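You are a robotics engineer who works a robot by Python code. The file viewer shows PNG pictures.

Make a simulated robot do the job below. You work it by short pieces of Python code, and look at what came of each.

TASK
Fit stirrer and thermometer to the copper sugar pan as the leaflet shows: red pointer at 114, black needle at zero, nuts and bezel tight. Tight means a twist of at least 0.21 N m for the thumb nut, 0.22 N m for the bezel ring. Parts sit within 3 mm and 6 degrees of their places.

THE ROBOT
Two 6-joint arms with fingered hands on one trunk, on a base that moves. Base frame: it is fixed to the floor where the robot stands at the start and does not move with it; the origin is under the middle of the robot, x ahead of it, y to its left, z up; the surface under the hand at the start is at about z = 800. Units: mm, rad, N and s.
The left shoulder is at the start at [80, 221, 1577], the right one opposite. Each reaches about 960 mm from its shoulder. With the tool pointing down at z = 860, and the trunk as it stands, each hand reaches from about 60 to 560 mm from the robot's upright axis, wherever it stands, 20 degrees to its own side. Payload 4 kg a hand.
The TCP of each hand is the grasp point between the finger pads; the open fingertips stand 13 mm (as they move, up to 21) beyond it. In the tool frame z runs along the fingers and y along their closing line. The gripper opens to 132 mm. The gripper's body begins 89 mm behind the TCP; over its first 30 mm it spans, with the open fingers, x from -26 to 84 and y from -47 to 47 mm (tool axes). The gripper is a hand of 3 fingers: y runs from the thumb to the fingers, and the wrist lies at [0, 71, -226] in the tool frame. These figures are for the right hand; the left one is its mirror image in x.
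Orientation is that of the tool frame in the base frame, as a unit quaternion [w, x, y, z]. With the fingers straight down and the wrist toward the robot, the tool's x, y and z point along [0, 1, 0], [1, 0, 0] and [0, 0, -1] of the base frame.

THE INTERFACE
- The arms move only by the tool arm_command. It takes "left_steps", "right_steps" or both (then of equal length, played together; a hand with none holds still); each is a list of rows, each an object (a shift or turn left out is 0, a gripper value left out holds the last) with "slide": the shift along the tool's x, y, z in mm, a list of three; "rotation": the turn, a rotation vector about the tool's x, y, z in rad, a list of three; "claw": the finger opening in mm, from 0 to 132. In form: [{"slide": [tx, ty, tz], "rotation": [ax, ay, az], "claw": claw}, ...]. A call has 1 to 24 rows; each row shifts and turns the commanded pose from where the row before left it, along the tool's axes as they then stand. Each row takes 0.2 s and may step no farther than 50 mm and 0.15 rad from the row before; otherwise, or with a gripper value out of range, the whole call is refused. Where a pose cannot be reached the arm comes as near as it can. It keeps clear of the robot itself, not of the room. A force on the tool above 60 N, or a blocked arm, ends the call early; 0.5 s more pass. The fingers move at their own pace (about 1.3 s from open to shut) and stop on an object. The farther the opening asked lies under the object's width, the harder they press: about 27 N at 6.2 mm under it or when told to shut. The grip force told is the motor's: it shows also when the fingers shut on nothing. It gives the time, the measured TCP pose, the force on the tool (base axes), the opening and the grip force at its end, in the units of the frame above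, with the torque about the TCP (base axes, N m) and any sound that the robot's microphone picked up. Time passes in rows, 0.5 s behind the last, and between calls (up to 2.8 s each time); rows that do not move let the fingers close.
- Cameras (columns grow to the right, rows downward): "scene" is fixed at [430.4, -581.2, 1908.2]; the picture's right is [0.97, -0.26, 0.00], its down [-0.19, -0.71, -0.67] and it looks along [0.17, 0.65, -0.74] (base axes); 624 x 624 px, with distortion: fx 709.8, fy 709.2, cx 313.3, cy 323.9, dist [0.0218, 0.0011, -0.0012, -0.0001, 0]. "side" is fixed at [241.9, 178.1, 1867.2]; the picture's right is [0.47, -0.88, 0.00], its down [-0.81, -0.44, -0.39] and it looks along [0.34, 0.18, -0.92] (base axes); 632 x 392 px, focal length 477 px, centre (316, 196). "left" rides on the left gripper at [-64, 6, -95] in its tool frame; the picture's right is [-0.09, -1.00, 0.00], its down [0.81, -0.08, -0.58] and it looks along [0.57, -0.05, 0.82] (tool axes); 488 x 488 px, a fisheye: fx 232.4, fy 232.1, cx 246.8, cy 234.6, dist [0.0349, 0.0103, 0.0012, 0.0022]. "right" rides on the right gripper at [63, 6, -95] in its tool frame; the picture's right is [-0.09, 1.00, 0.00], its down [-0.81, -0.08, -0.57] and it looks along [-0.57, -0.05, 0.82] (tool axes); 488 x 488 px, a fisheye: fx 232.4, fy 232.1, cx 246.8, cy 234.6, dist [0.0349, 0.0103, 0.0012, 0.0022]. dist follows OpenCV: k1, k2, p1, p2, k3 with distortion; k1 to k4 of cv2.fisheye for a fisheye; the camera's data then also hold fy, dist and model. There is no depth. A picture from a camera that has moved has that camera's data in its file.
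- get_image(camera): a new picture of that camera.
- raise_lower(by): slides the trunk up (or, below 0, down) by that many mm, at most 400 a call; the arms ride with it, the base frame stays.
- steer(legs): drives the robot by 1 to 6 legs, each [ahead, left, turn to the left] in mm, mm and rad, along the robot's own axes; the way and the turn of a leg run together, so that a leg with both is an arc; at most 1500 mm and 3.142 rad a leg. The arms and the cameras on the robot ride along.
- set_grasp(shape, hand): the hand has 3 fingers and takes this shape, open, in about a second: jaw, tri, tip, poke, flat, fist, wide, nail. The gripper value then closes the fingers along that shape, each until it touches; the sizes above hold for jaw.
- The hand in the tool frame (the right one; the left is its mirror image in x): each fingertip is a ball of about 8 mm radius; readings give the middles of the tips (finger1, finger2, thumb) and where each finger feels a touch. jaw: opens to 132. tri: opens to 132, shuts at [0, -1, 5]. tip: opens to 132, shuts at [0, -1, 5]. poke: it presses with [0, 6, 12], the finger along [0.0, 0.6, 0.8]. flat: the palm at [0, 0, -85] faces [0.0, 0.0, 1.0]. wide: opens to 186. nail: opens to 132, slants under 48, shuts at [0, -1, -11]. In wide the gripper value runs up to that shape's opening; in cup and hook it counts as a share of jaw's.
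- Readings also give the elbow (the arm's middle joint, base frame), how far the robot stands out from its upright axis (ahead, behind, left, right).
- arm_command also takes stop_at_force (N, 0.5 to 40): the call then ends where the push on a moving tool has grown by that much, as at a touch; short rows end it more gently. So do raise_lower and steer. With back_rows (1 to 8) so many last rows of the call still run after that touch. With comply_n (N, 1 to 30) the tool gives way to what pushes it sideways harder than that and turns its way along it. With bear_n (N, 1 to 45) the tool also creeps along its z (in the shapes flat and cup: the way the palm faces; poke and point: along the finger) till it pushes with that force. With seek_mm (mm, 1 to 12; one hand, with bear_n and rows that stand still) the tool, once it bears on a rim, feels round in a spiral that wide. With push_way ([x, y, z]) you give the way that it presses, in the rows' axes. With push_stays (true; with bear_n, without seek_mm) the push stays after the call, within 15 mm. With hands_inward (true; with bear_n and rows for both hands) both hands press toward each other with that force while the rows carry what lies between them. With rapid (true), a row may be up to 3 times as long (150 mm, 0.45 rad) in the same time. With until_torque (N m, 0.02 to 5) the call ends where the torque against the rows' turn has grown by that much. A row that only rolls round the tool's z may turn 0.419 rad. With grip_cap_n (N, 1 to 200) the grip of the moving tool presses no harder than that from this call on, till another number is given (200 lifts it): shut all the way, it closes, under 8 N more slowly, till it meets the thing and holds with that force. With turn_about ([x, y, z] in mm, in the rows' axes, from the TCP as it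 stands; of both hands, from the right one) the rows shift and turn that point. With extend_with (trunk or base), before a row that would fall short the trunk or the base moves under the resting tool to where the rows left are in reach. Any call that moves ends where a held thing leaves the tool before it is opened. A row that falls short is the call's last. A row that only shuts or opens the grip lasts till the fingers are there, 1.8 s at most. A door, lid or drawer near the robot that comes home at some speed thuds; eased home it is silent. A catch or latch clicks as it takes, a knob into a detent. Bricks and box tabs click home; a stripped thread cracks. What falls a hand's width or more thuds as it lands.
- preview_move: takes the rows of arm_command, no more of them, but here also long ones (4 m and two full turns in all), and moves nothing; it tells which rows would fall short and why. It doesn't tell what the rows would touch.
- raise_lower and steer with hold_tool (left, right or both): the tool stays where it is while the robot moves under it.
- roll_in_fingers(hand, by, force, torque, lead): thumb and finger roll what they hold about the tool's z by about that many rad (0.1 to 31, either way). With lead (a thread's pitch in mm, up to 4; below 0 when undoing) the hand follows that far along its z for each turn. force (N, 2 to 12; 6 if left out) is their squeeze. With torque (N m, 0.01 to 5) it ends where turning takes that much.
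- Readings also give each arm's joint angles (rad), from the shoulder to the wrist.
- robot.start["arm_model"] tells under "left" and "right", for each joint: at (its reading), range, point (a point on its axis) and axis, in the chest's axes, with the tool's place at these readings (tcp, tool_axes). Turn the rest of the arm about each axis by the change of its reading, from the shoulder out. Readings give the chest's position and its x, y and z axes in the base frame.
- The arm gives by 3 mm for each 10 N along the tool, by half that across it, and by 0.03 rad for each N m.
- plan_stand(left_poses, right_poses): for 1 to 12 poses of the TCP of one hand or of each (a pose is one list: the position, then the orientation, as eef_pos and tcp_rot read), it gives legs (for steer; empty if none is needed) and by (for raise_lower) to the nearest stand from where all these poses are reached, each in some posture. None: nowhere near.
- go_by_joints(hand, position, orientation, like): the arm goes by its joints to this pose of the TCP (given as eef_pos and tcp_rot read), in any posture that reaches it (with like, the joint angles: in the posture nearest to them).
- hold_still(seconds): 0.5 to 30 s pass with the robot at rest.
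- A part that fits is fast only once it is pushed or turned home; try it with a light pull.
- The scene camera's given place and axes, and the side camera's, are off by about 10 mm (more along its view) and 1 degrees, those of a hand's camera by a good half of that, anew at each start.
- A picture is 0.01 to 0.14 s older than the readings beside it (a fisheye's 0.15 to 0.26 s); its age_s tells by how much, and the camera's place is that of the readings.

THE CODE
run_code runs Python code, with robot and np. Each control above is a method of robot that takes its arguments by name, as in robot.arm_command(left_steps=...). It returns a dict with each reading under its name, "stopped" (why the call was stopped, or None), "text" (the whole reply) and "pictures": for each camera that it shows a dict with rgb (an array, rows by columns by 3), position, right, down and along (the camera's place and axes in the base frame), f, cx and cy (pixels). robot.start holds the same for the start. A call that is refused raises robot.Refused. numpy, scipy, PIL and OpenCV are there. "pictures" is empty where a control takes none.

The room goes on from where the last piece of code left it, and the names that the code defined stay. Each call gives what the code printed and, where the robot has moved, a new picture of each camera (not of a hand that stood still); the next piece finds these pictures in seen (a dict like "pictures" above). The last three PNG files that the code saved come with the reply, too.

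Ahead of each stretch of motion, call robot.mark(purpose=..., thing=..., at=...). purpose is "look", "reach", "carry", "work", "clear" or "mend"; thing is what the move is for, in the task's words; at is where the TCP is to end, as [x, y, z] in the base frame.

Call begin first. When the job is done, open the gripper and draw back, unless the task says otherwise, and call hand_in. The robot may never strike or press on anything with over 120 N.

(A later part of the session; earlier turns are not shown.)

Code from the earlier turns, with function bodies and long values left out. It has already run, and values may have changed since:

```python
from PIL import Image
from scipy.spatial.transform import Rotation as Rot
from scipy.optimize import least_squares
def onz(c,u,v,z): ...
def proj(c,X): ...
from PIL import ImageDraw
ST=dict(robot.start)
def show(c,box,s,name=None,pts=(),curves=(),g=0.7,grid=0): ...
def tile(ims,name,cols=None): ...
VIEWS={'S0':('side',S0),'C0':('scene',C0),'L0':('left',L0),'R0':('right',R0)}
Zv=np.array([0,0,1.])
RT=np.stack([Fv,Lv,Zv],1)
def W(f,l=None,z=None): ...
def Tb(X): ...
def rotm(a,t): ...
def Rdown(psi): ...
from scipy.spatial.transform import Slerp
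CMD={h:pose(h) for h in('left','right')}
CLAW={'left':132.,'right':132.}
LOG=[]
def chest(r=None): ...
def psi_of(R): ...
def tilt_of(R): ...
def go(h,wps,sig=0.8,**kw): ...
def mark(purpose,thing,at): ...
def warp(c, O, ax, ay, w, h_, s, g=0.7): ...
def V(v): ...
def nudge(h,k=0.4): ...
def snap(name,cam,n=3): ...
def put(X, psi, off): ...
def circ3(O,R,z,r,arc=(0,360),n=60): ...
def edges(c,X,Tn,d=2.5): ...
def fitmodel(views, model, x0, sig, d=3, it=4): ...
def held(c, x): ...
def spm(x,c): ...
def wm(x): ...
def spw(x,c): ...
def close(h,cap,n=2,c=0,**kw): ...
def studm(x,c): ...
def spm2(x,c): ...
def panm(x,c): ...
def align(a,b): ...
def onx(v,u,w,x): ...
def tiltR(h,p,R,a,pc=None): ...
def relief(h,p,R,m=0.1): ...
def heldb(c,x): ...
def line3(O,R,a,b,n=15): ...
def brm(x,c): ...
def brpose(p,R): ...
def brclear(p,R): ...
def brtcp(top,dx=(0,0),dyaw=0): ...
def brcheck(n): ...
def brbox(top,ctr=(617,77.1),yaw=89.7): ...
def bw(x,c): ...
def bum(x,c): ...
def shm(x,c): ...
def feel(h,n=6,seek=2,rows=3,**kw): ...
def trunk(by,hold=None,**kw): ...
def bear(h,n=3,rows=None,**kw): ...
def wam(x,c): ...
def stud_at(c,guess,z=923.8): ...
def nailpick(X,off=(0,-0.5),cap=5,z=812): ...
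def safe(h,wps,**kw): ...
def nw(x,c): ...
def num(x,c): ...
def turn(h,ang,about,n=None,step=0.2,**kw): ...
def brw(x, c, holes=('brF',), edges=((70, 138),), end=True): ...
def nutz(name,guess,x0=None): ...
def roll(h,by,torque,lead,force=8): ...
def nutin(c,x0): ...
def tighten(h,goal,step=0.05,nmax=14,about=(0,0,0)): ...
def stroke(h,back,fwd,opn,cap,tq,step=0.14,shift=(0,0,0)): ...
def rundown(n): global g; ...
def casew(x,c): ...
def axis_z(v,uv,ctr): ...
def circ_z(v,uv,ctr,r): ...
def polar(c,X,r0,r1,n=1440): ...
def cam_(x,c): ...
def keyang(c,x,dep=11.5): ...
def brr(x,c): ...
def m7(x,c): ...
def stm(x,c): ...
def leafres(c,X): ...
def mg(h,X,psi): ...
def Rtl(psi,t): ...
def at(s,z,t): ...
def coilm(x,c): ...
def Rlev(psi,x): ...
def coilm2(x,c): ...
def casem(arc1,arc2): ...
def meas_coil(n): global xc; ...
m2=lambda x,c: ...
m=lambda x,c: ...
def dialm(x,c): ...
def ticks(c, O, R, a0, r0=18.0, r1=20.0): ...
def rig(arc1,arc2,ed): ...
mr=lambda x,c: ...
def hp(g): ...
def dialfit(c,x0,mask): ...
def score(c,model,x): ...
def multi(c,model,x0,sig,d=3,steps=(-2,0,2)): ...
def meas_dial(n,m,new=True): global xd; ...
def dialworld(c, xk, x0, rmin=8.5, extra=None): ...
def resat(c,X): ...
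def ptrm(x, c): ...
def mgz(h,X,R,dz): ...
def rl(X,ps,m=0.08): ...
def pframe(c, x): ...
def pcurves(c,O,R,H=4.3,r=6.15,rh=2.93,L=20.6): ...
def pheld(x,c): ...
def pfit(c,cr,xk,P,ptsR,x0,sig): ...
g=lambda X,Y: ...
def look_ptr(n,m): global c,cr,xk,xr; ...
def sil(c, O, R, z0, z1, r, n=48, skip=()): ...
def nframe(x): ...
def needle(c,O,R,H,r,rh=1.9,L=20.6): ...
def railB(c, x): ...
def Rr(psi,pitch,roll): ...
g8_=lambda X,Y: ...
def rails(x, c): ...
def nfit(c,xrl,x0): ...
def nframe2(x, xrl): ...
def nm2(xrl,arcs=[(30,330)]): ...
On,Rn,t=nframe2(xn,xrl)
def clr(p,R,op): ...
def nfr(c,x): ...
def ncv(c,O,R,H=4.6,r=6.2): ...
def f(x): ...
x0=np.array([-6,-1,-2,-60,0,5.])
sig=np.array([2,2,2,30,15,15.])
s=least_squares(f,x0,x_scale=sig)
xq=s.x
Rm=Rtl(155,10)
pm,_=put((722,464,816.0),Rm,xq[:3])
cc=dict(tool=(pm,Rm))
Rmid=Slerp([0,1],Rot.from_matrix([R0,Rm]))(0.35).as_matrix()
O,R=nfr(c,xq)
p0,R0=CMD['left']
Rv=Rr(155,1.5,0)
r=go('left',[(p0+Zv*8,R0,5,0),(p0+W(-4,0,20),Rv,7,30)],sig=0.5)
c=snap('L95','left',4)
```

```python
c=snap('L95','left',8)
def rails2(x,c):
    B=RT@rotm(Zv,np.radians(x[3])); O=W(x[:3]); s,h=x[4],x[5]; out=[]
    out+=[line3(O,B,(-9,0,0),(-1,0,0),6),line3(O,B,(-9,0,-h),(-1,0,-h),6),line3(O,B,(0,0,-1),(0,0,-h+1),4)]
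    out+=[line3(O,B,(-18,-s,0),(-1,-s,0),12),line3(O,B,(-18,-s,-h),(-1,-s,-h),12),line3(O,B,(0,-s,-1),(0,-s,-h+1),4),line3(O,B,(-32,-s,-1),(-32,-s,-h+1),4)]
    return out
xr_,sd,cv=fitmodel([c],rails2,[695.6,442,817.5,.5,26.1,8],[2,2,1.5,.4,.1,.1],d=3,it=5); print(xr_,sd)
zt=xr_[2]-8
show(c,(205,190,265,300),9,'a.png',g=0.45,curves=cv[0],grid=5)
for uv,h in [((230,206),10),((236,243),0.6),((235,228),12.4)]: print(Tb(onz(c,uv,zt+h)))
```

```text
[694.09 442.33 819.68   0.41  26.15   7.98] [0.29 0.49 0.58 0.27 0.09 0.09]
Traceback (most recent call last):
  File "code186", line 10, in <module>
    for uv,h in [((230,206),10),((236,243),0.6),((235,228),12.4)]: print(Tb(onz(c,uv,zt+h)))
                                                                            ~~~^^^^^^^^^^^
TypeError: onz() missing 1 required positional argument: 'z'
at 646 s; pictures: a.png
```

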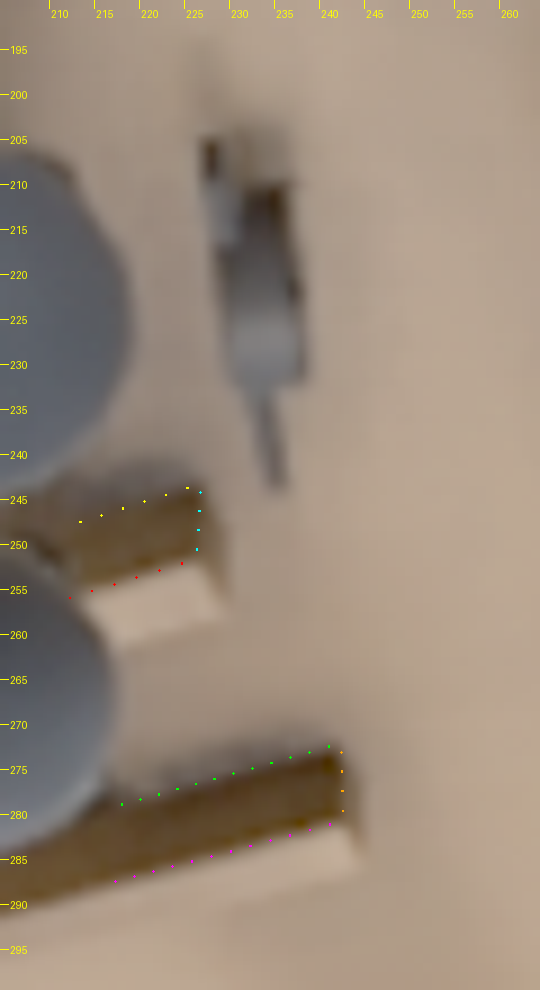

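```python
def stand(x):
    # hub centre f,l ; blade heading ; pitch of blade ; frame: x blade, z = up face normal
    B=RT@rotm(Zv,np.radians(x[2]))@rotm(np.array([0,1.,0]),np.radians(x[3]))@rotm(np.array([1.,0,0]),-np.pi/2)
    return W(x[0],x[1],zt+6.2),B
def f(x):
    O,B=stand(x); pj=lambda v:proj(c,O+B@np.array(v,float)); d=lambda cv,q:np.linalg.norm(cv-np.array(q),axis=1).min()
    H=x[4]; a=proj(c,circ3(O,B,H/2,6.2,n=720)[0]); b=proj(c,circ3(O,B,-H/2,6.2,n=720)[0])
    r=[d(a,(236.5,210.5)),d(a,(238.7,231.5)),d(a,(238.3,222)),d(b,(229.3,225)),d(b,(230,232))]
    r+=list(pj((20.8,0,x[5]))-(235.2,244.2))+list(pj((-10.6,0,-H/2+1))-(228.2,207.2))
    r+=[a[:,1].min()-210,a[:,1].max()-232.3]
    return np.r_[np.array(r)/.5,(x-x0)/sig]
x0=np.array([705,460,-110,16,4.6,0.]); sig=np.array([10,10,20,3,.5,1.5]); s=least_squares(f,x0); xs=s.x; print(xs,s.fun.round(1))
O,B=stand(xs); print('normal',Tb(B[:,2]),'tip',Tb(O+B[:,0]*20.8))
cvs=[proj(c,circ3(O,B,z,6.2,n=40)[0]) for z in(2.3,-2.3)]+[proj(c,line3(O,B,(-10.6,0,-1.3),(-6,0,-1.3))[0]),proj(c,line3(O,B,(6,0,xs[5]),(20.8,0,xs[5]))[0])]
show(c,(205,190,265,260),13,'a.png',g=0.45,curves=cvs)
n=B[:,2]; Of=O-n*(2.3+6.2); Of[2]=zt; print('after tipping hub',Tb(Of))
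bx=B[:,0]; hz=np.r_[bx[:2],0]/np.linalg.norm(bx[:2]); bl=hz*np.cos(np.radians(xs[3]))+n*np.sin(np.radians(xs[3])); print('blade',Tb(bl),'tip',Tb(Of+bl*20.8))
```

```text
[ 704.95  459.02 -106.43   16.2     4.84   -0.73] [ 0.2  0.4  0.2  0.9  0.6  0.1  0.2  0.   0.5 -1.2  0.6 -0.  -0.1  0.2  0.1  0.5 -0.5]
normal [ 0.96 -0.28  0.  ] tip [699.3  439.86 812.08]
after tipping hub [696.8  461.42 811.68]
blade [-0. -1.  0.] tip [696.71 440.62 811.68]
at 646 s; pictures: a.png
```

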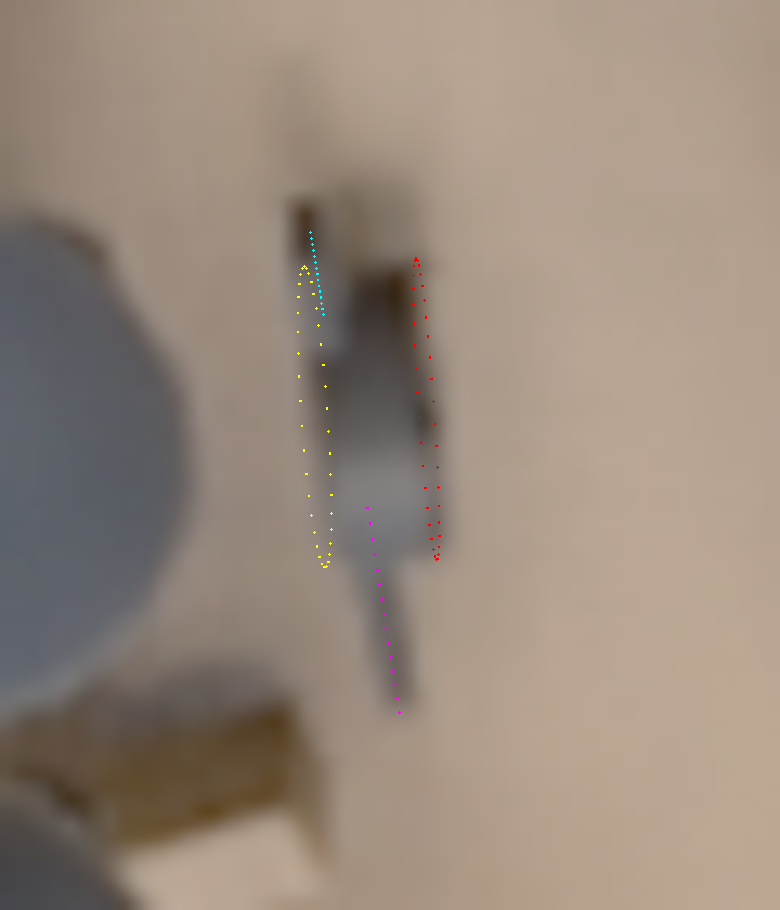

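```python
print('rail 490:',[Tb(onz(c,u,v,zt+8)).round(1) for u,v in [(131,179),(178,156),(182,163),(135,188)]])
Rp=Rr(163.6,1.5,0); hubc=np.array([704.7,458.2])
def ptool(y,z): 
    p=W(hubc[0],hubc[1],0)-Rp[:,1]*y; p[2]=z; return p
pa=ptool(-9.9+2.4+3.5,813.5); pb=ptool(-9.9+2.4-7.5,813.5)
clr(pa,Rp,18); print(); clr(pb,Rp,18)
```

```text
rail 490: [array([666.9, 502.2, 819.7]), array([694.8, 502.4, 819.7]), array([695.1, 498.5, 819.7]), array([666.2, 497.1, 819.7])]
nearF out [693.7 479.2 815.6]
nearF in [690.9 469.6 815.6]
farF in [686.9 456.1 816.2]
farF out [684.1 446.5 816.2]
th- [717.3 459.7 813.8]
th+ [714.5 450.1 813.8]
nearB [687.7 475.7 823.9]
farB [680.9 452.7 824.6]
thB [717.8 454.4 824.9]

nearF out [683.2 482.3 815.6]
nearF in [680.3 472.7 815.6]
farF in [676.4 459.2 816.2]
farF out [673.5 449.6 816.2]
th- [706.8 462.8 813.8]
th+ [704.  453.2 813.8]
nearB [677.1 478.8 823.9]
farB [670.3 455.8 824.6]
thB [707.2 457.5 824.9]
at 646 s; pictures: none, as the robot has not moved
```

```python
mark('mend','black needle',pb)
r=go('left',[(pa+Zv*9,Rp,8,18),(pa,Rp,5,18),(pb,Rp,3,18)],sig=0.5,stop_at_force=3)
print(ST['left_fingertips'],r.get('left_touch'))
c=snap('L96','left',4)
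show(c,(180,160,320,300),6.8,'a.png',g=0.5,grid=10)
```

```text
left T [691.5 463.4 813.7] psi 163.4 tilt 1.5 d_cmd [1.2 1.  0.2] 0.3 deg F [-0.6 -0.9 -0.7] Tq [ 0.01 -0.03 -0.04] gap 17.3 grip 0.0
[[-12.3, 16.9, -10.3], [11.3, 17.3, -10.4], [-0.4, -17.9, -11.6]] None
at 648 s; pictures: scene, left, side, a.png
```

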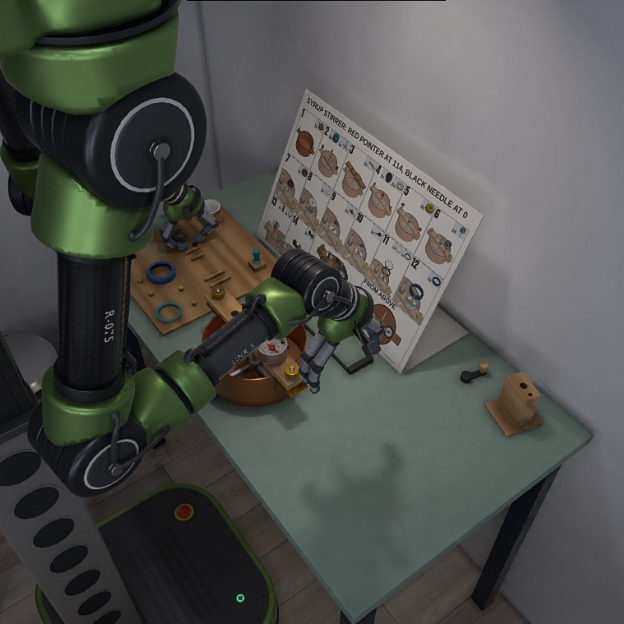

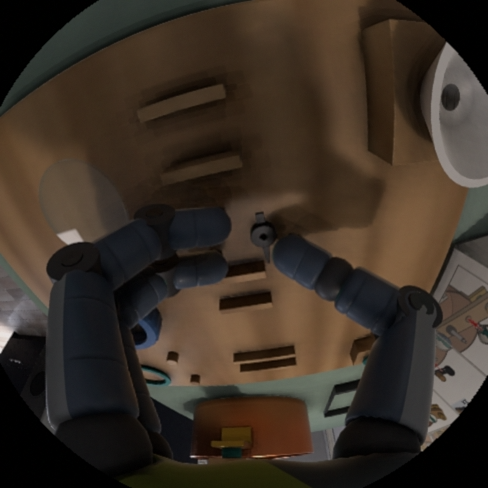

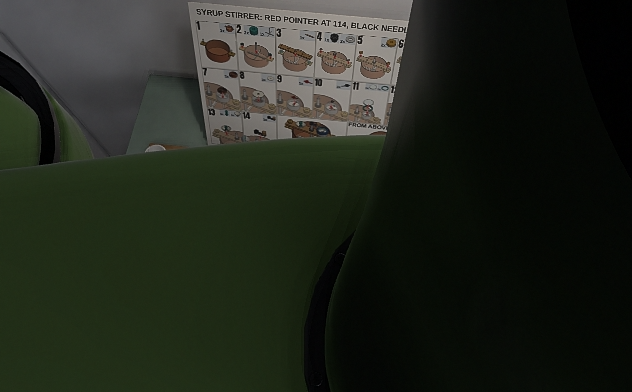

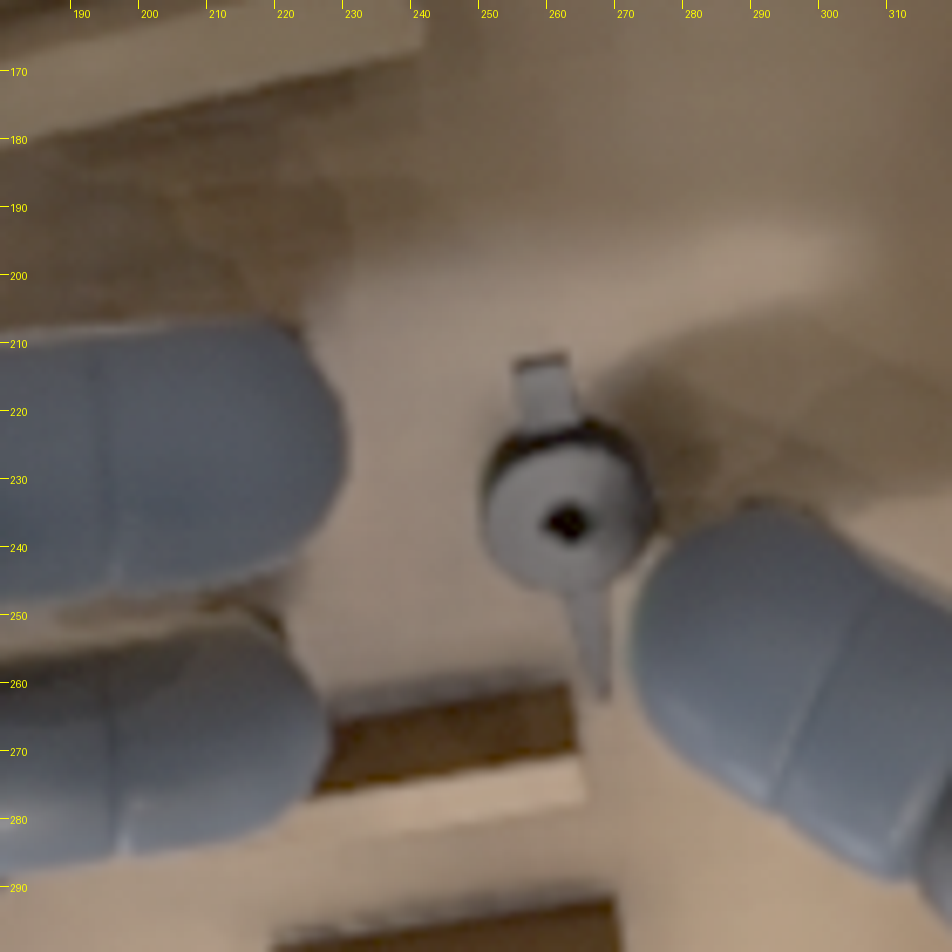

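```python
c=snap('L96','left',12)
def flatm(x,c):
    B=RT@rotm(Zv,np.radians(x[3])); O=W(x[:3]); H,r,hb,ht=x[4:8]
    return [circ3(O,B,H,r,[(25,335)],n=40),circ3(O,B,0,r,[(125,152),(208,250)],n=60),line3(O,B,(10,1.45,hb),(19,.6,hb),8),line3(O,B,(10,-1.45,hb),(19,-.6,hb),8),line3(O,B,(20.8,-.2,hb),(20.8,.2,hb),2),line3(O,B,(-10.6,-1.2,0),(-10.6,1.2,0),3),line3(O,B,(-10.6,-1.2,ht),(-10.6,1.2,ht),3),line3(O,B,(-10,1.9,ht),(-7,1.9,ht),3),line3(O,B,(-10,-1.9,ht),(-7,-1.9,ht),3)]
h0=Tb(onz(c,263,236.5,809.5+4.6)); print(h0)
s,xf,sd,cv=multi(c,flatm,[h0[0],h0[1],809.5,-89,4.6,6.2,2.2,1.8],[2,2,.3,5,.5,.2,.6,.5],d=2,steps=(-.5,0,.5)); print(s,xf,sd)
O=W(xf[:3]); print('tool',(O-CMD['left'][0])@CMD['left'][1])
B=RT@rotm(Zv,np.radians(xf[3]))
im=Image.fromarray(warp(c,O+Zv*xf[4],-B[:,1],B[:,0],16,16,40,0.4))
im2=Image.fromarray(warp(V('L90'),On+Rn[:,2]*4.9,-Rn[:,1],Rn[:,0],16,16,40,0.4))
tile([show(c,(238,203,290,270),11,g=0.45,curves=cv[0]),im,im2],'a.png')
print('rail corner',Tb(onz(c,263.5,260.5,809.5)),Tb(onz(c,264.5,270.5,817.5)),Tb(onz(c,265.7,277.7,817.5)))
```

```text
[696.81 460.56 814.1 ]
0.546656802249121 [696.87 460.41 809.59 -89.67   4.17   6.24   2.14   1.11] [0.05 0.25 0.29 0.33 0.23 0.06 0.48 0.33]
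tool [ 0.09 -6.76  4.08]
rail corner [694.44 441.36 809.5 ] [694.33 441.61 817.5 ] [694.16 436.19 817.5 ]
at 648 s; pictures: a.png
```

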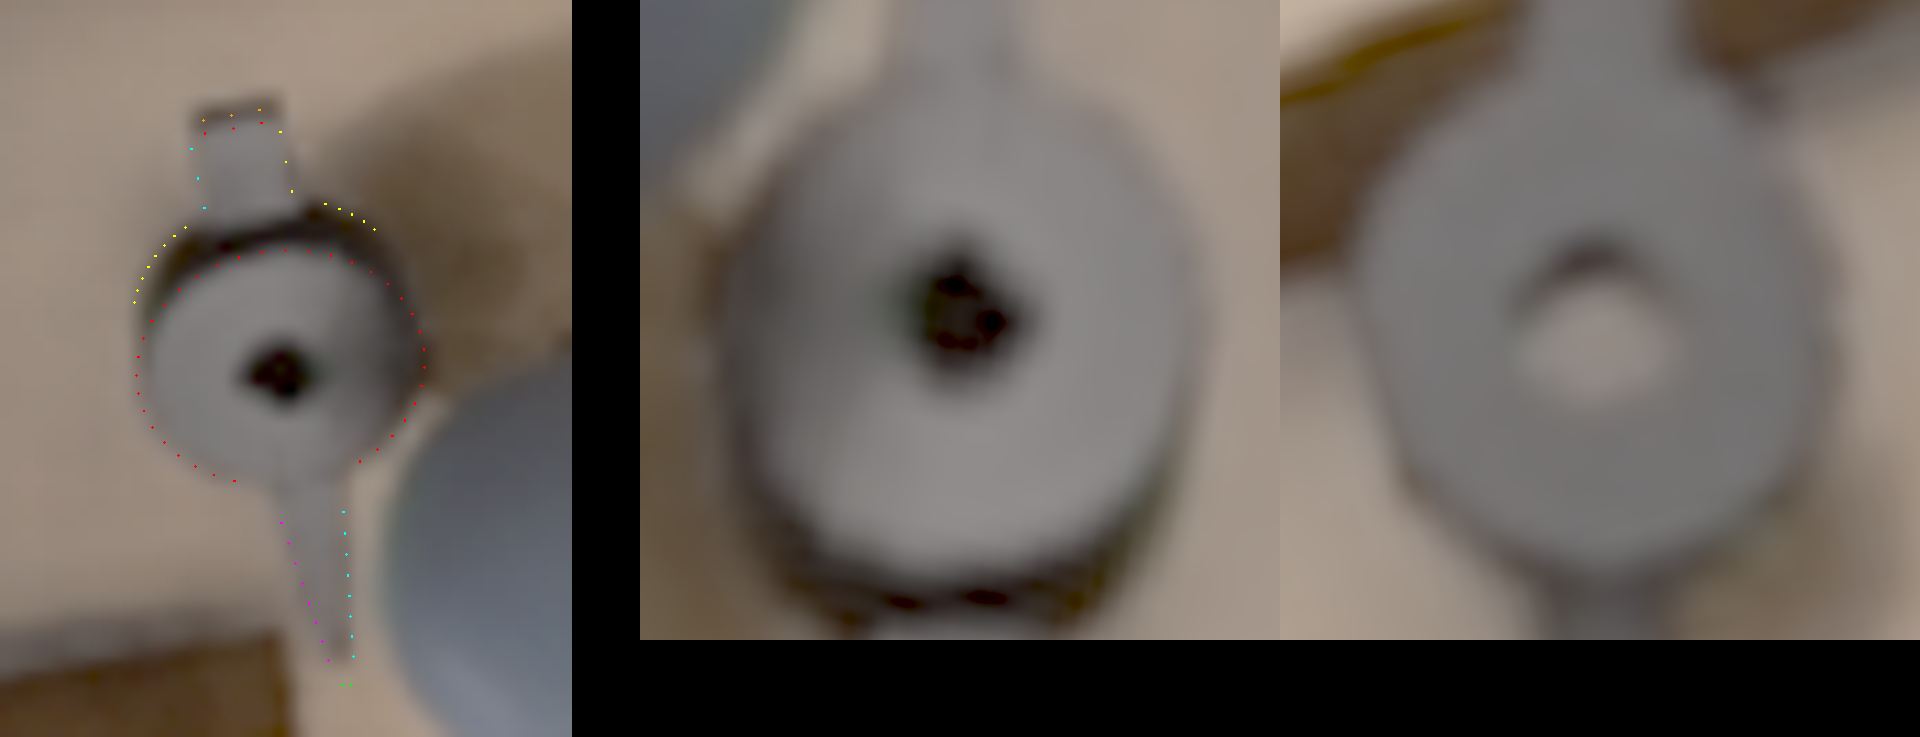

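```python
ims=[]
for n,(cam,_) in VIEWS.items():
    if cam=='left':
        cc=V(n); X=W(617,14.5,927.9); d=np.linalg.norm(cc['position']-X)
        if d<135 and int(n[1:])>50: print(n,round(d),Tb(cc['tool'][0]).round(0),round(psi_of(cc['tool'][1])),round(tilt_of(cc['tool'][1])))
for n in ['L86','L87','L88']:
    cc=V(n); uv=proj(cc,W(617,14.5,927.9)); print(n,uv)
    ims.append(show(cc,(uv[0]-22,uv[1]-22,uv[0]+22,uv[1]+22),14,g=0.6))
tile(ims,'a.png')
print([k for k in VIEWS if not k[0] in 'LR'])
```

```text
Traceback (most recent call last):
  File "code191", line 5, in <module>
    if d<135 and int(n[1:])>50: print(n,round(d),Tb(cc['tool'][0]).round(0),round(psi_of(cc['tool'][1])),round(tilt_of(cc['tool'][1])))
                 ~~~^^^^^^^
ValueError: invalid literal for int() with base 10: '9b'
at 648 s; pictures: none, as the robot has not moved
```

```python
import re
ims=[]
for n,(cam,_) in VIEWS.items():
    if cam=='left':
        cc=V(n); X=W(617,14.5,927.9); d=np.linalg.norm(cc['position']-X)
        if d<150: print(n,round(d),Tb(cc['tool'][0]).round(0),round(psi_of(cc['tool'][1])),round(tilt_of(cc['tool'][1])))
for n in ['L86','L87','L88']:
    cc=V(n); uv=proj(cc,W(617,14.5,927.9)); print(n,uv)
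    ims.append(show(cc,(uv[0]-22,uv[1]-22,uv[0]+22,uv[1]+22),14,g=0.6))
tile(ims,'a.png')
print(list(VIEWS))
```

```text
L8 123 [619. -55. 960.] -172 0
L9 80 [619. -47. 918.] -172 0
L9b 80 [620. -47. 917.] -172 0
L19 143 [618.  75. 916.] -160 0
L30 103 [620. -57. 935.] -155 0
L31 78 [616. -49. 908.] -155 0
L32 78 [616. -49. 908.] -155 0
L48 128 [624. -56. 957.] -140 0
L49 98 [619. -46. 925.] -140 0
Lt 91 [620. -47. 923.] 146 0
L50 91 [620. -47. 922.] 146 0
L63 130 [618.  15. 952.] 90 16
L64 115 [616.  17. 936.] 90 15
L65 116 [618.  18. 935.] 90 16
L66 116 [618.  18. 935.] 90 16
L71 128 [619.  16. 948.] 72 2
L72 119 [618.  16. 938.] 73 2
L73 117 [617.  16. 938.] 72 6
L74 117 [618.  16. 936.] 72 6
L75 117 [619.  15. 935.] 72 6
L76 117 [619.  15. 935.] 72 6
L82 124 [618.  20. 947.] 12 5
L83 109 [615.  22. 934.] 17 11
L84 105 [616.  23. 929.] 17 11
L85 105 [616.  22. 928.] 17 11
L86 104 [617.  22. 928.] 14 11
L87 146 [630.  25. 968.] 38 0
L88 146 [630.  25. 968.] 38 0
L86 [253.68 224.31]
L87 [274.9  199.59]
L88 [274.9  199.59]
['S0', 'C0', 'L0', 'R0', 'L1', 'R1', 'S1', 'C1', 'L2', 'R2', 'L3', 'R3', 'L4', 'L5', 'L6', 'L7', 'L8', 'L9', 'L9b', 'R4', 'L10', 'C2', 'R5', 'R6', 'R7', 'R8', 'R9', 'R10', 'R11', 'R12', 'R13', 'R14', 'R15', 'L11', 'C3', 'R16', 'L12', 'C4', 'R17', 'L13', 'C5', 'L14', 'R18', 'L15', 'L16', 'L17', 'L18', 'L19', 'L20', 'L21', 'L22', 'L23', 'L24', 'L25', 'L26', 'L27', 'L28', 'L29', 'L30', 'L31', 'L32', 'L33', 'L34', 'L35', 'L36', 'L37', 'L38', 'L39', 'L40', 'L41', 'L42', 'L43', 'L44', 'L45', 'L46', 'L47', 'L48', 'L49', 'Lt', 'L50', 'L51', 'R19', 'R20', 'R21', 'C6', 'R22', 'C7', 'R23', 'C8', 'R24', 'C9', 'R25', 'C10', 'L52', 'R26', 'R27', 'R28', 'R29', 'C11', 'L53', 'R30', 'L54', 'L55', 'L56', 'R31', 'L57', 'L58', 'L59', 'L60', 'L61', 'L62', 'L63', 'R32', 'L64',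 'R33', 'L65', 'R34', 'L66', 'R35', 'L67', 'L68', 'L69', 'L70', 'L71', 'R36', 'L72', 'R37', 'L73', 'R38', 'L74', 'R39', 'L75', 'R40', 'L76', 'R41', 'L77', 'L78', 'L79', 'L80', 'L81', 'L82', 'R42', 'L83', 'R43', 'L84', 'R44', 'L85', 'R45', 'L86', 'R46', 'L87', 'R47', 'L88', 'L89', 'L90', 'L91', 'L92', 'L93', 'L94', 'L95', 'L96']
at 648 s; pictures: a.png
```

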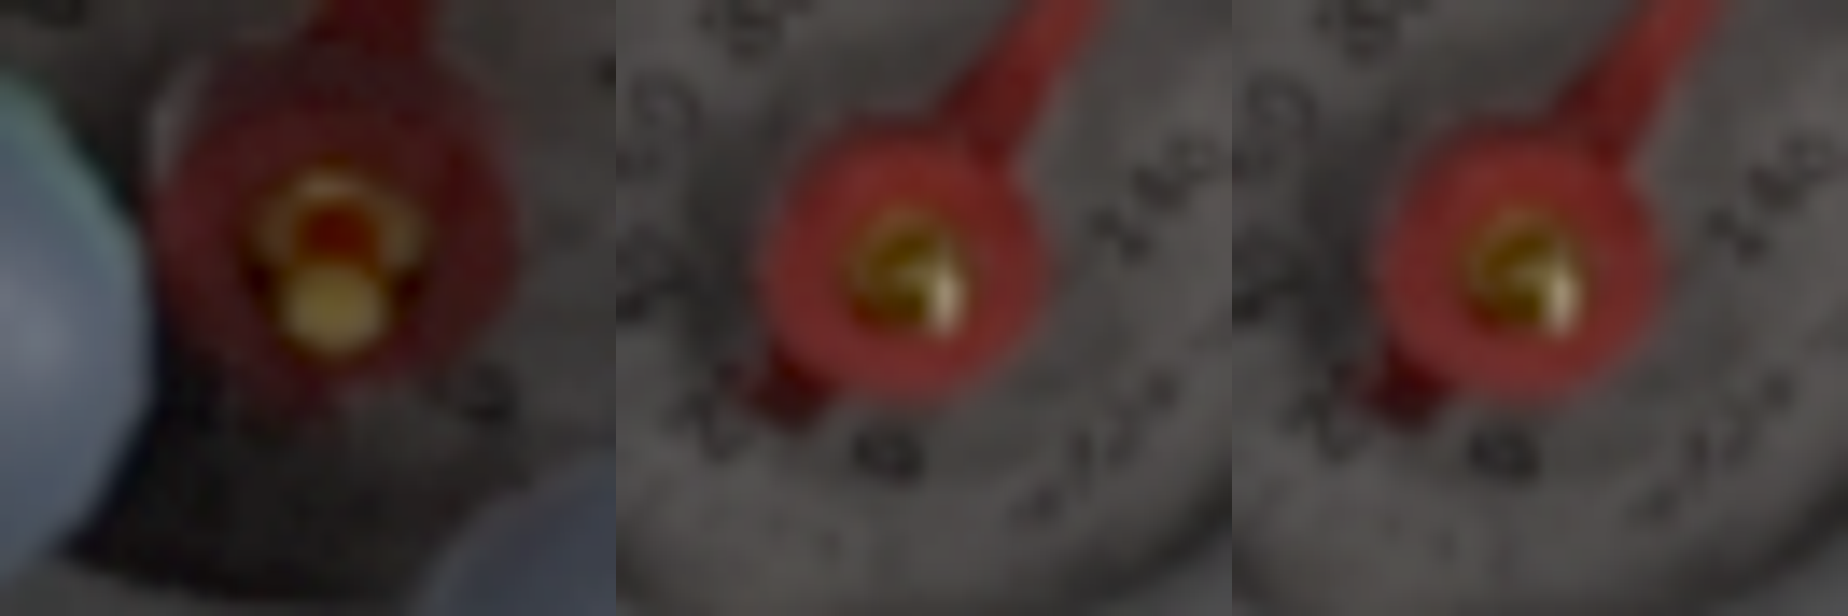

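```python
Rs_=Rr(170,5,0)
h0=np.array([696.9,460.4]); h1=np.array([725.,463.5])
def pt(h,x,y,z,R=None):
    R=Rs_ if R is None else R; p=W(h[0],h[1],0)-R[:,0]*x-R[:,1]*y; p[2]=z; return p
a=pt(h0,0.8,1.5,809.6); b=pt(h1,0.5,8.3,809.4)
clr(a,Rs_,14); print(); clr(b,Rs_,14)
mark('mend','black needle',b)
r=go('left',[(a,Rs_,4,14),(b,Rs_,5,14)],sig=0.5,stop_at_force=6)
print(ST['left_fingertips'],r.get('left_touch'))
c=snap('L97','left',4)
show(c,(180,160,320,300),6.8,'a.png',g=0.5,grid=10)
```

```text
nearF out [691.1 479.5 811.1]
nearF in [689.3 469.7 811.1]
farF in [686.8 455.9 811.7]
farF out [685.1 446.  811.7]
th- [712.8 463.5 810.7]
th+ [711.1 453.6 810.7]
nearB [685.  475.5 819.1]
farB [680.7 451.9 819.7]
thB [713.2 458.3 821.8]

nearF out [725.8 481.1 810.9]
nearF in [724.  471.3 810.9]
farF in [721.6 457.5 811.5]
farF out [719.8 447.7 811.5]
th- [747.5 465.1 810.5]
th+ [745.8 455.3 810.5]
nearB [719.7 477.1 818.9]
farB [715.4 453.5 819.5]
thB [747.9 460.  821.6]
left T [734.7 463.5 809.7] psi 169.6 tilt 4.8 d_cmd [1.5 1.  0.3] 0.4 deg F [-0.6 -0.6 -0.1] Tq [-0.02 -0.02  0.01] gap 14.3 grip 0.1
[[-12.2, 14.5, -10.8], [11.7, 14.3, -11.1], [0.4, -16.2, -11.7]] None
at 651 s; pictures: scene, left, side, a.png
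```

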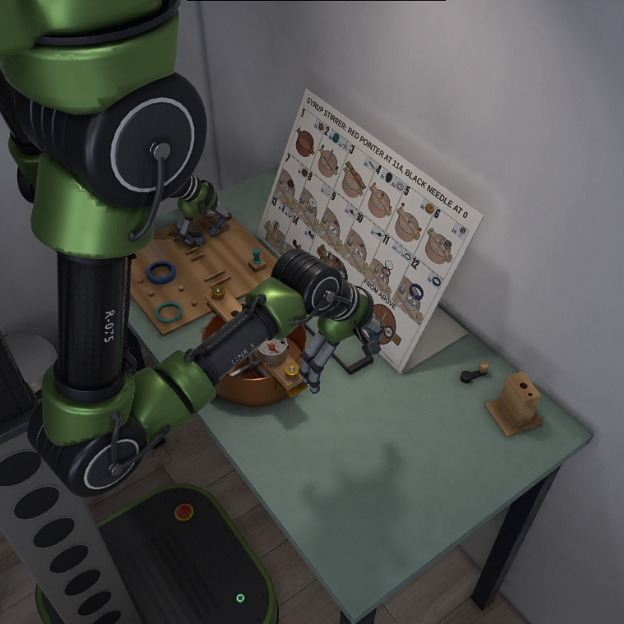

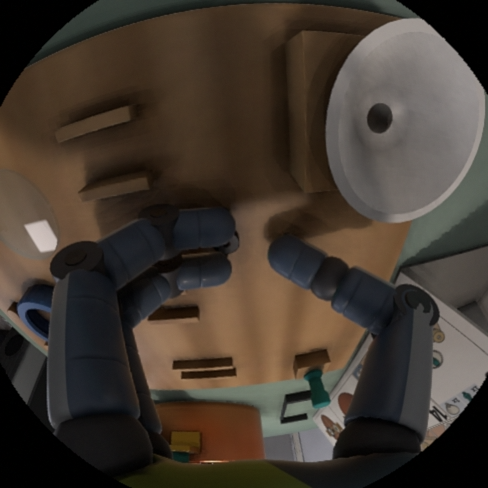

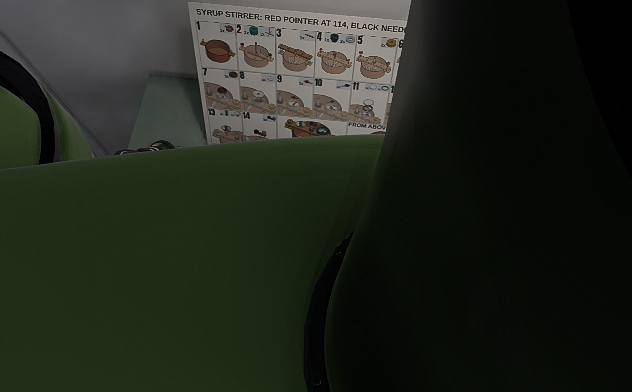

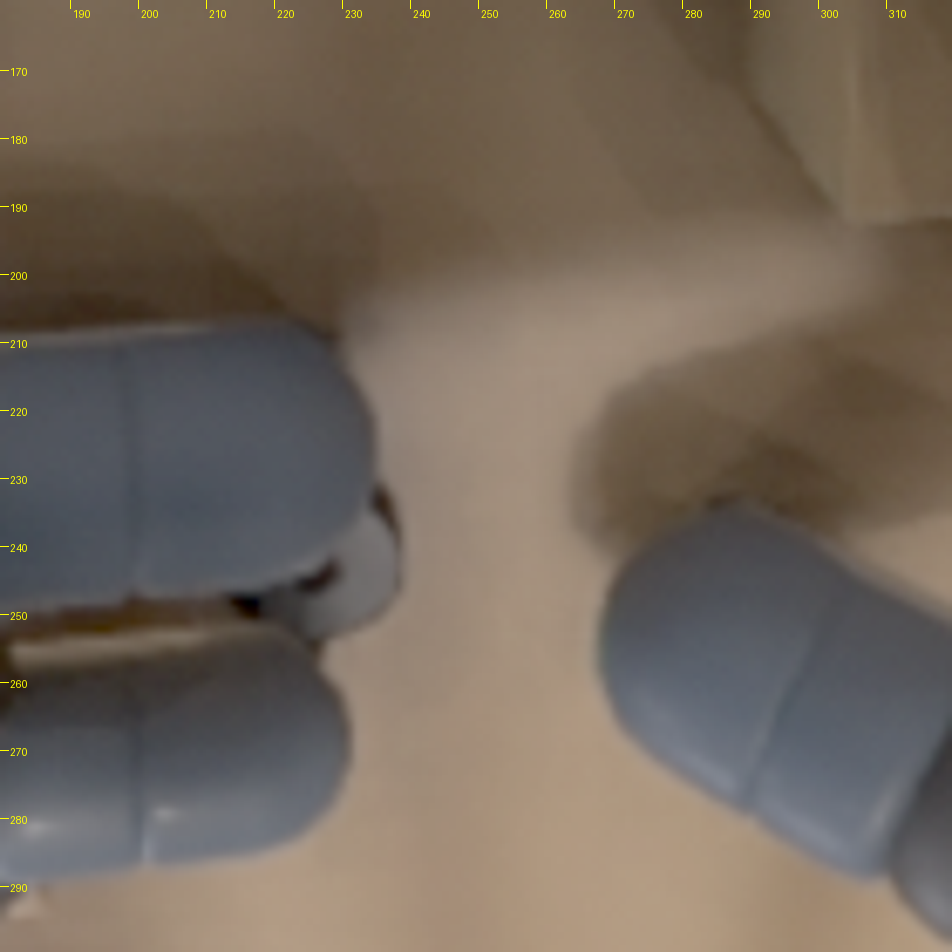

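```python
hb=Tb(onz(c,226,243.5,809.5+4.4)); print(hb,(W(hb)-CMD['left'][0])@CMD['left'][1])
Rp=Rr(170,2,0); p0=CMD['left'][0]
a=pt(hb,-1,1.5,813,Rp); b=pt(hb,-7,-1.7,812.3,Rp)
mark('reach','black needle',b)
r=go('left',[(p0+Zv*2+Rs_[:,1]*2,Rs_,3,14),(a,Rp,5,14),(b,Rp,4,14)],sig=0.5)
c=snap('L98','left',8)
h0=Tb(onz(c,252,227,809.5+4.4))
s,xf,sd,cv=multi(c,flatm,[h0[0],h0[1],809.5,-100,4.3,6.2,1.5,1.2],[2,2,.3,8,.5,.2,.6,.5],d=3,steps=(-1.5,0,1.5)); print(s,xf,sd)
print('tool',(W(xf[:3])-CMD['left'][0])@CMD['left'][1])
show(c,(200,180,300,280),9,'a.png',g=0.5,grid=10,curves=cv[0])
```

```text
[722.34 462.64 813.9 ] [ 1.81 10.31 -5.42]
left T [722.6 457.2 812.2] psi 170.1 tilt 2.2 d_cmd [ 3.1  1.2 -0.1] 0.3 deg F [0.2 0.2 0.9] Tq [-0.01  0.    0.01] gap 14.1 grip 0.0
0.5658057629869598 [ 719.97  460.76  809.56 -103.01    4.25    6.23    1.45    0.66] [0.06 0.2  0.29 0.38 0.19 0.06 0.45 0.38]
tool [-4.74  0.4   2.72]
at 652 s; pictures: scene, left, side, a.png
```

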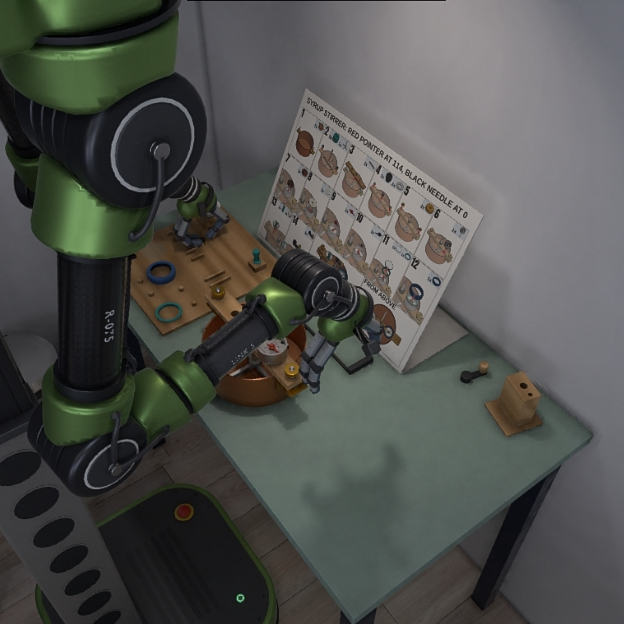

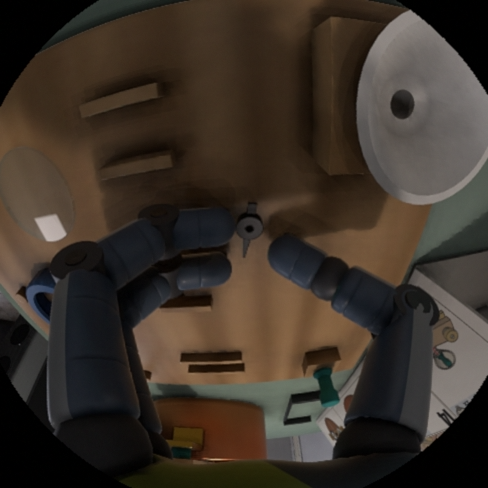

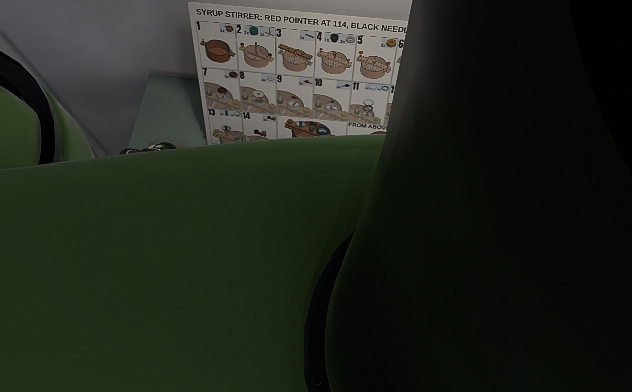

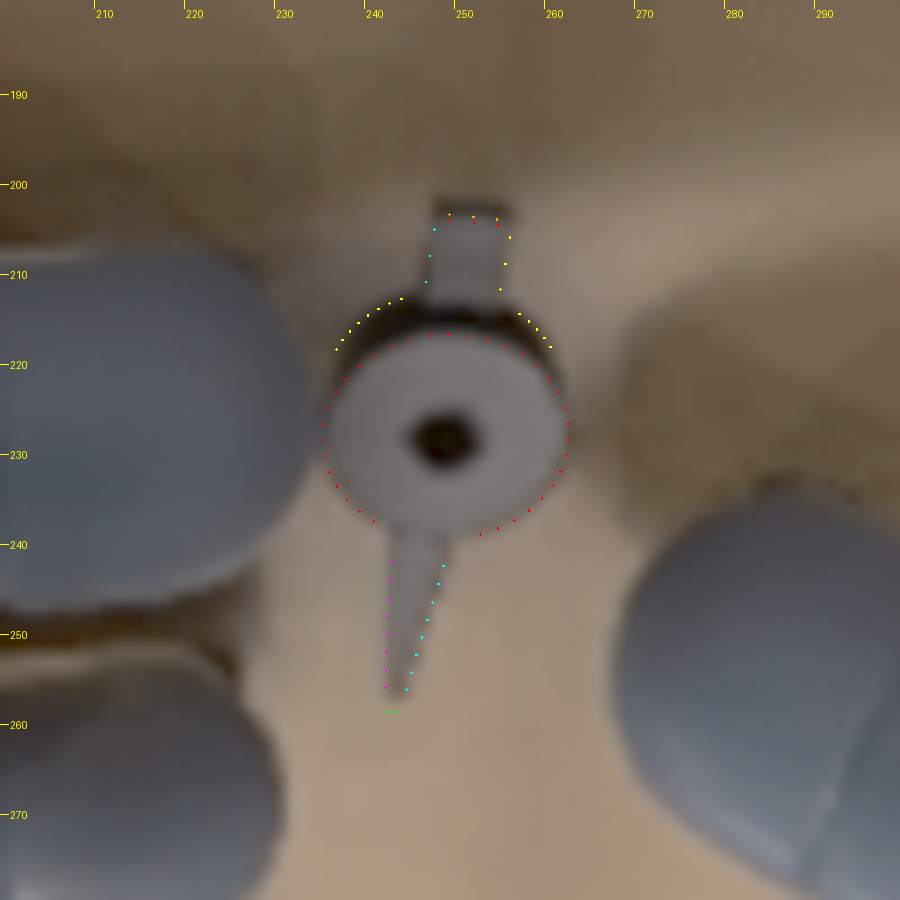

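```python
ims=[]
for n in ['L78','L79','L80','L98']:
    cc=V(n); im=show(cc,(205,185,305,285),4.8,g=0.5,grid=10); R_=cc['tool'][1]; ImageDraw.Draw(im).text((45,460),n+' '+str(Tb(cc['tool'][0]).round(1))+' %.0f %s'%(psi_of(R_),np.degrees(Rot.from_matrix(Rdown(psi_of(R_)).T@R_).as_rotvec()).round(1)),fill='yellow'); ims.append(im)
tile(ims,'a.png',4)
i=[k for k,l in enumerate(LOG) if l.get('left_finger_gap')==1.1][-1]
for l in LOG[i-4:i+2]: print(Tb(np.array(l['left_eef_pos'])).round(1),l['left_finger_gap'],l['left_wrist_force'],l.get('stopped'),l['text'][:160].replace('\n',' | '))
```

```text
[642.7  22.2 975.5] 32.0 [-0.4, -0.9, -0.7] None clock: 606.3 | left_eef_pos: [587.6, 261.3, 975.5] | left_tcp_rot: [0.002, -0.089, 0.996, 0.0] | left_wrist_force: [-0.4, -0.9, -0.7] | left_wrist_torque: [0.01, -0.01,
[737.  372.3 849.3] 19.8 [-0.3, -0.1, 0.3] None clock: 609.8 | left_eef_pos: [543.9, 621.3, 849.3] | left_tcp_rot: [0.006, 0.316, 0.949, 0.002] | left_wrist_force: [-0.3, -0.1, 0.3] | left_wrist_torque: [0.01, -0.01,
[812.3 402.7 833. ] 19.8 [0.6, 0.2, 0.6] None clock: 613.0 | left_eef_pos: [602.3, 677.7, 833.0] | left_tcp_rot: [-0.01, 0.942, 0.335, -0.001] | left_wrist_force: [0.6, 0.2, 0.6] | left_wrist_torque: [0.04, 0.0, -0
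[814.4 401.1 810.5] 19.8 [-1.1, -0.5, -0.8] None clock: 614.8 | left_eef_pos: [604.8, 677.0, 810.5] | left_tcp_rot: [-0.01, 0.942, 0.335, -0.002] | left_wrist_force: [-1.1, -0.5, -0.8] | left_wrist_torque: [0.01, 0.02
[814.3 400.3 809.4] 1.1 [-0.5, -0.4, 4.0] None clock: 617.5 | left_eef_pos: [605.0, 676.2, 809.4] | left_tcp_rot: [-0.01, 0.942, 0.335, -0.002] | left_wrist_force: [-0.5, -0.4, 4.0] | left_mean force: [-0.19, 0.23, 
[807.5 399.4 827.4] 0.3 [0.0, 0.4, 0.9] None clock: 619.1 | left_eef_pos: [599.1, 672.8, 827.4] | left_tcp_rot: [-0.01, 0.942, 0.335, -0.001] | left_wrist_force: [0.0, 0.4, 0.9] | left_wrist_torque: [-0.01, 0.02,
at 652 s; pictures: a.png
```

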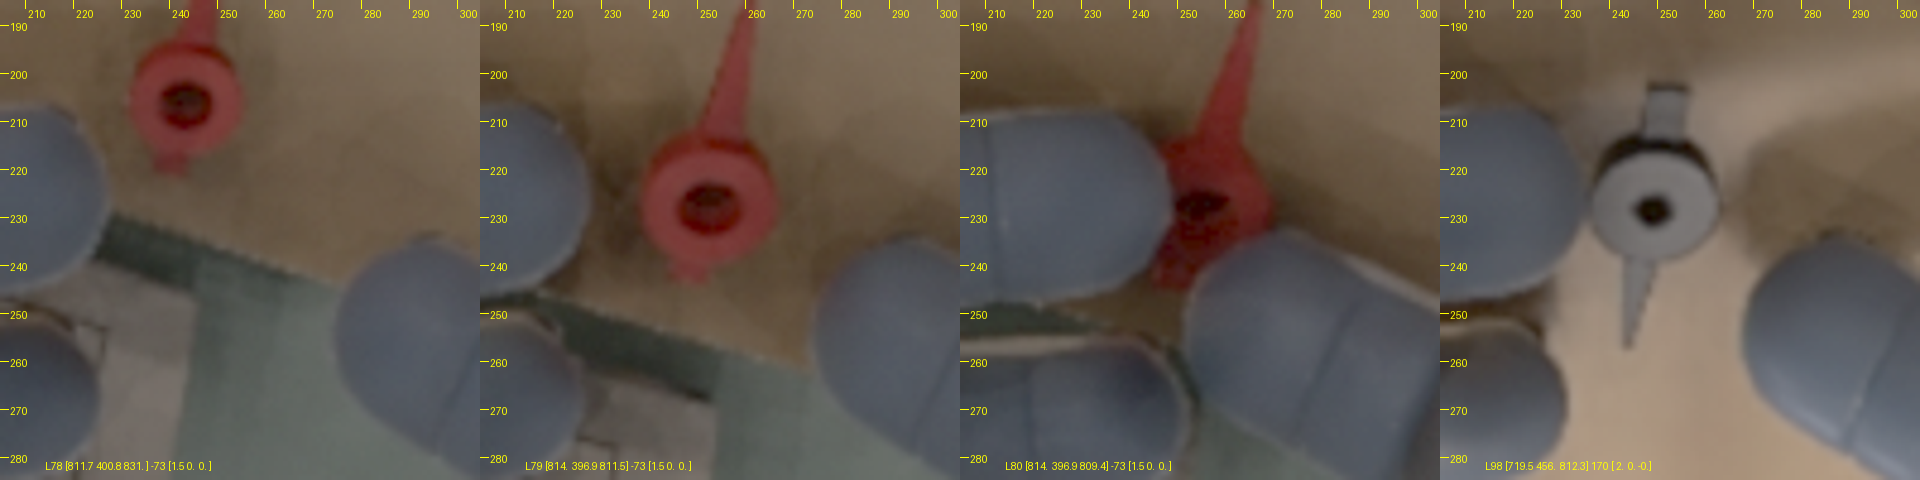

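```python
Rp=CMD['left'][1]; p=CMD['left'][0]+Rp@np.array([1.6,1.8,0])-Zv*2.0
r=go('left',[(p,Rp,3,14)],sig=0.4)
c=snap('L99','left',4)
s,xf,sd,cv=multi(c,flatm,xf,[2,2,.3,8,.5,.2,.6,.5],d=3,steps=(-1.5,0,1.5)); t=(W(xf[:3])-CMD['left'][0])@CMD['left'][1]; uv=proj(c,W(xf[:3])+Zv*xf[4]); print(t,uv)
if abs(uv[0]-252.5)<3 and abs(uv[1]-227.5)<2:
    r=bear('left',3,rows=[{},{},{},{'claw':0},{},{}],grip_cap_n=4); CLAW['left']=0
    c2=snap('L100','left',4)
    tile([show(c,(205,185,305,285),8,g=0.5,grid=10),show(c2,(205,185,305,285),8,g=0.5,grid=10)],'a.png')
else: show(c,(205,185,305,285),8,'a.png',g=0.5,grid=10)
```

```text
left T [720.6 457.  813.2] psi 170.0 tilt 2.2 d_cmd [3.2 2.3 3. ] 0.3 deg F [0.4 2.3 3.2] Tq [-0.05  0.09 -0.04] gap 13.7 grip 0.1
[-7.71  0.06  0.7 ] [250.59 225.33]
at 653 s; pictures: scene, side, a.png
```

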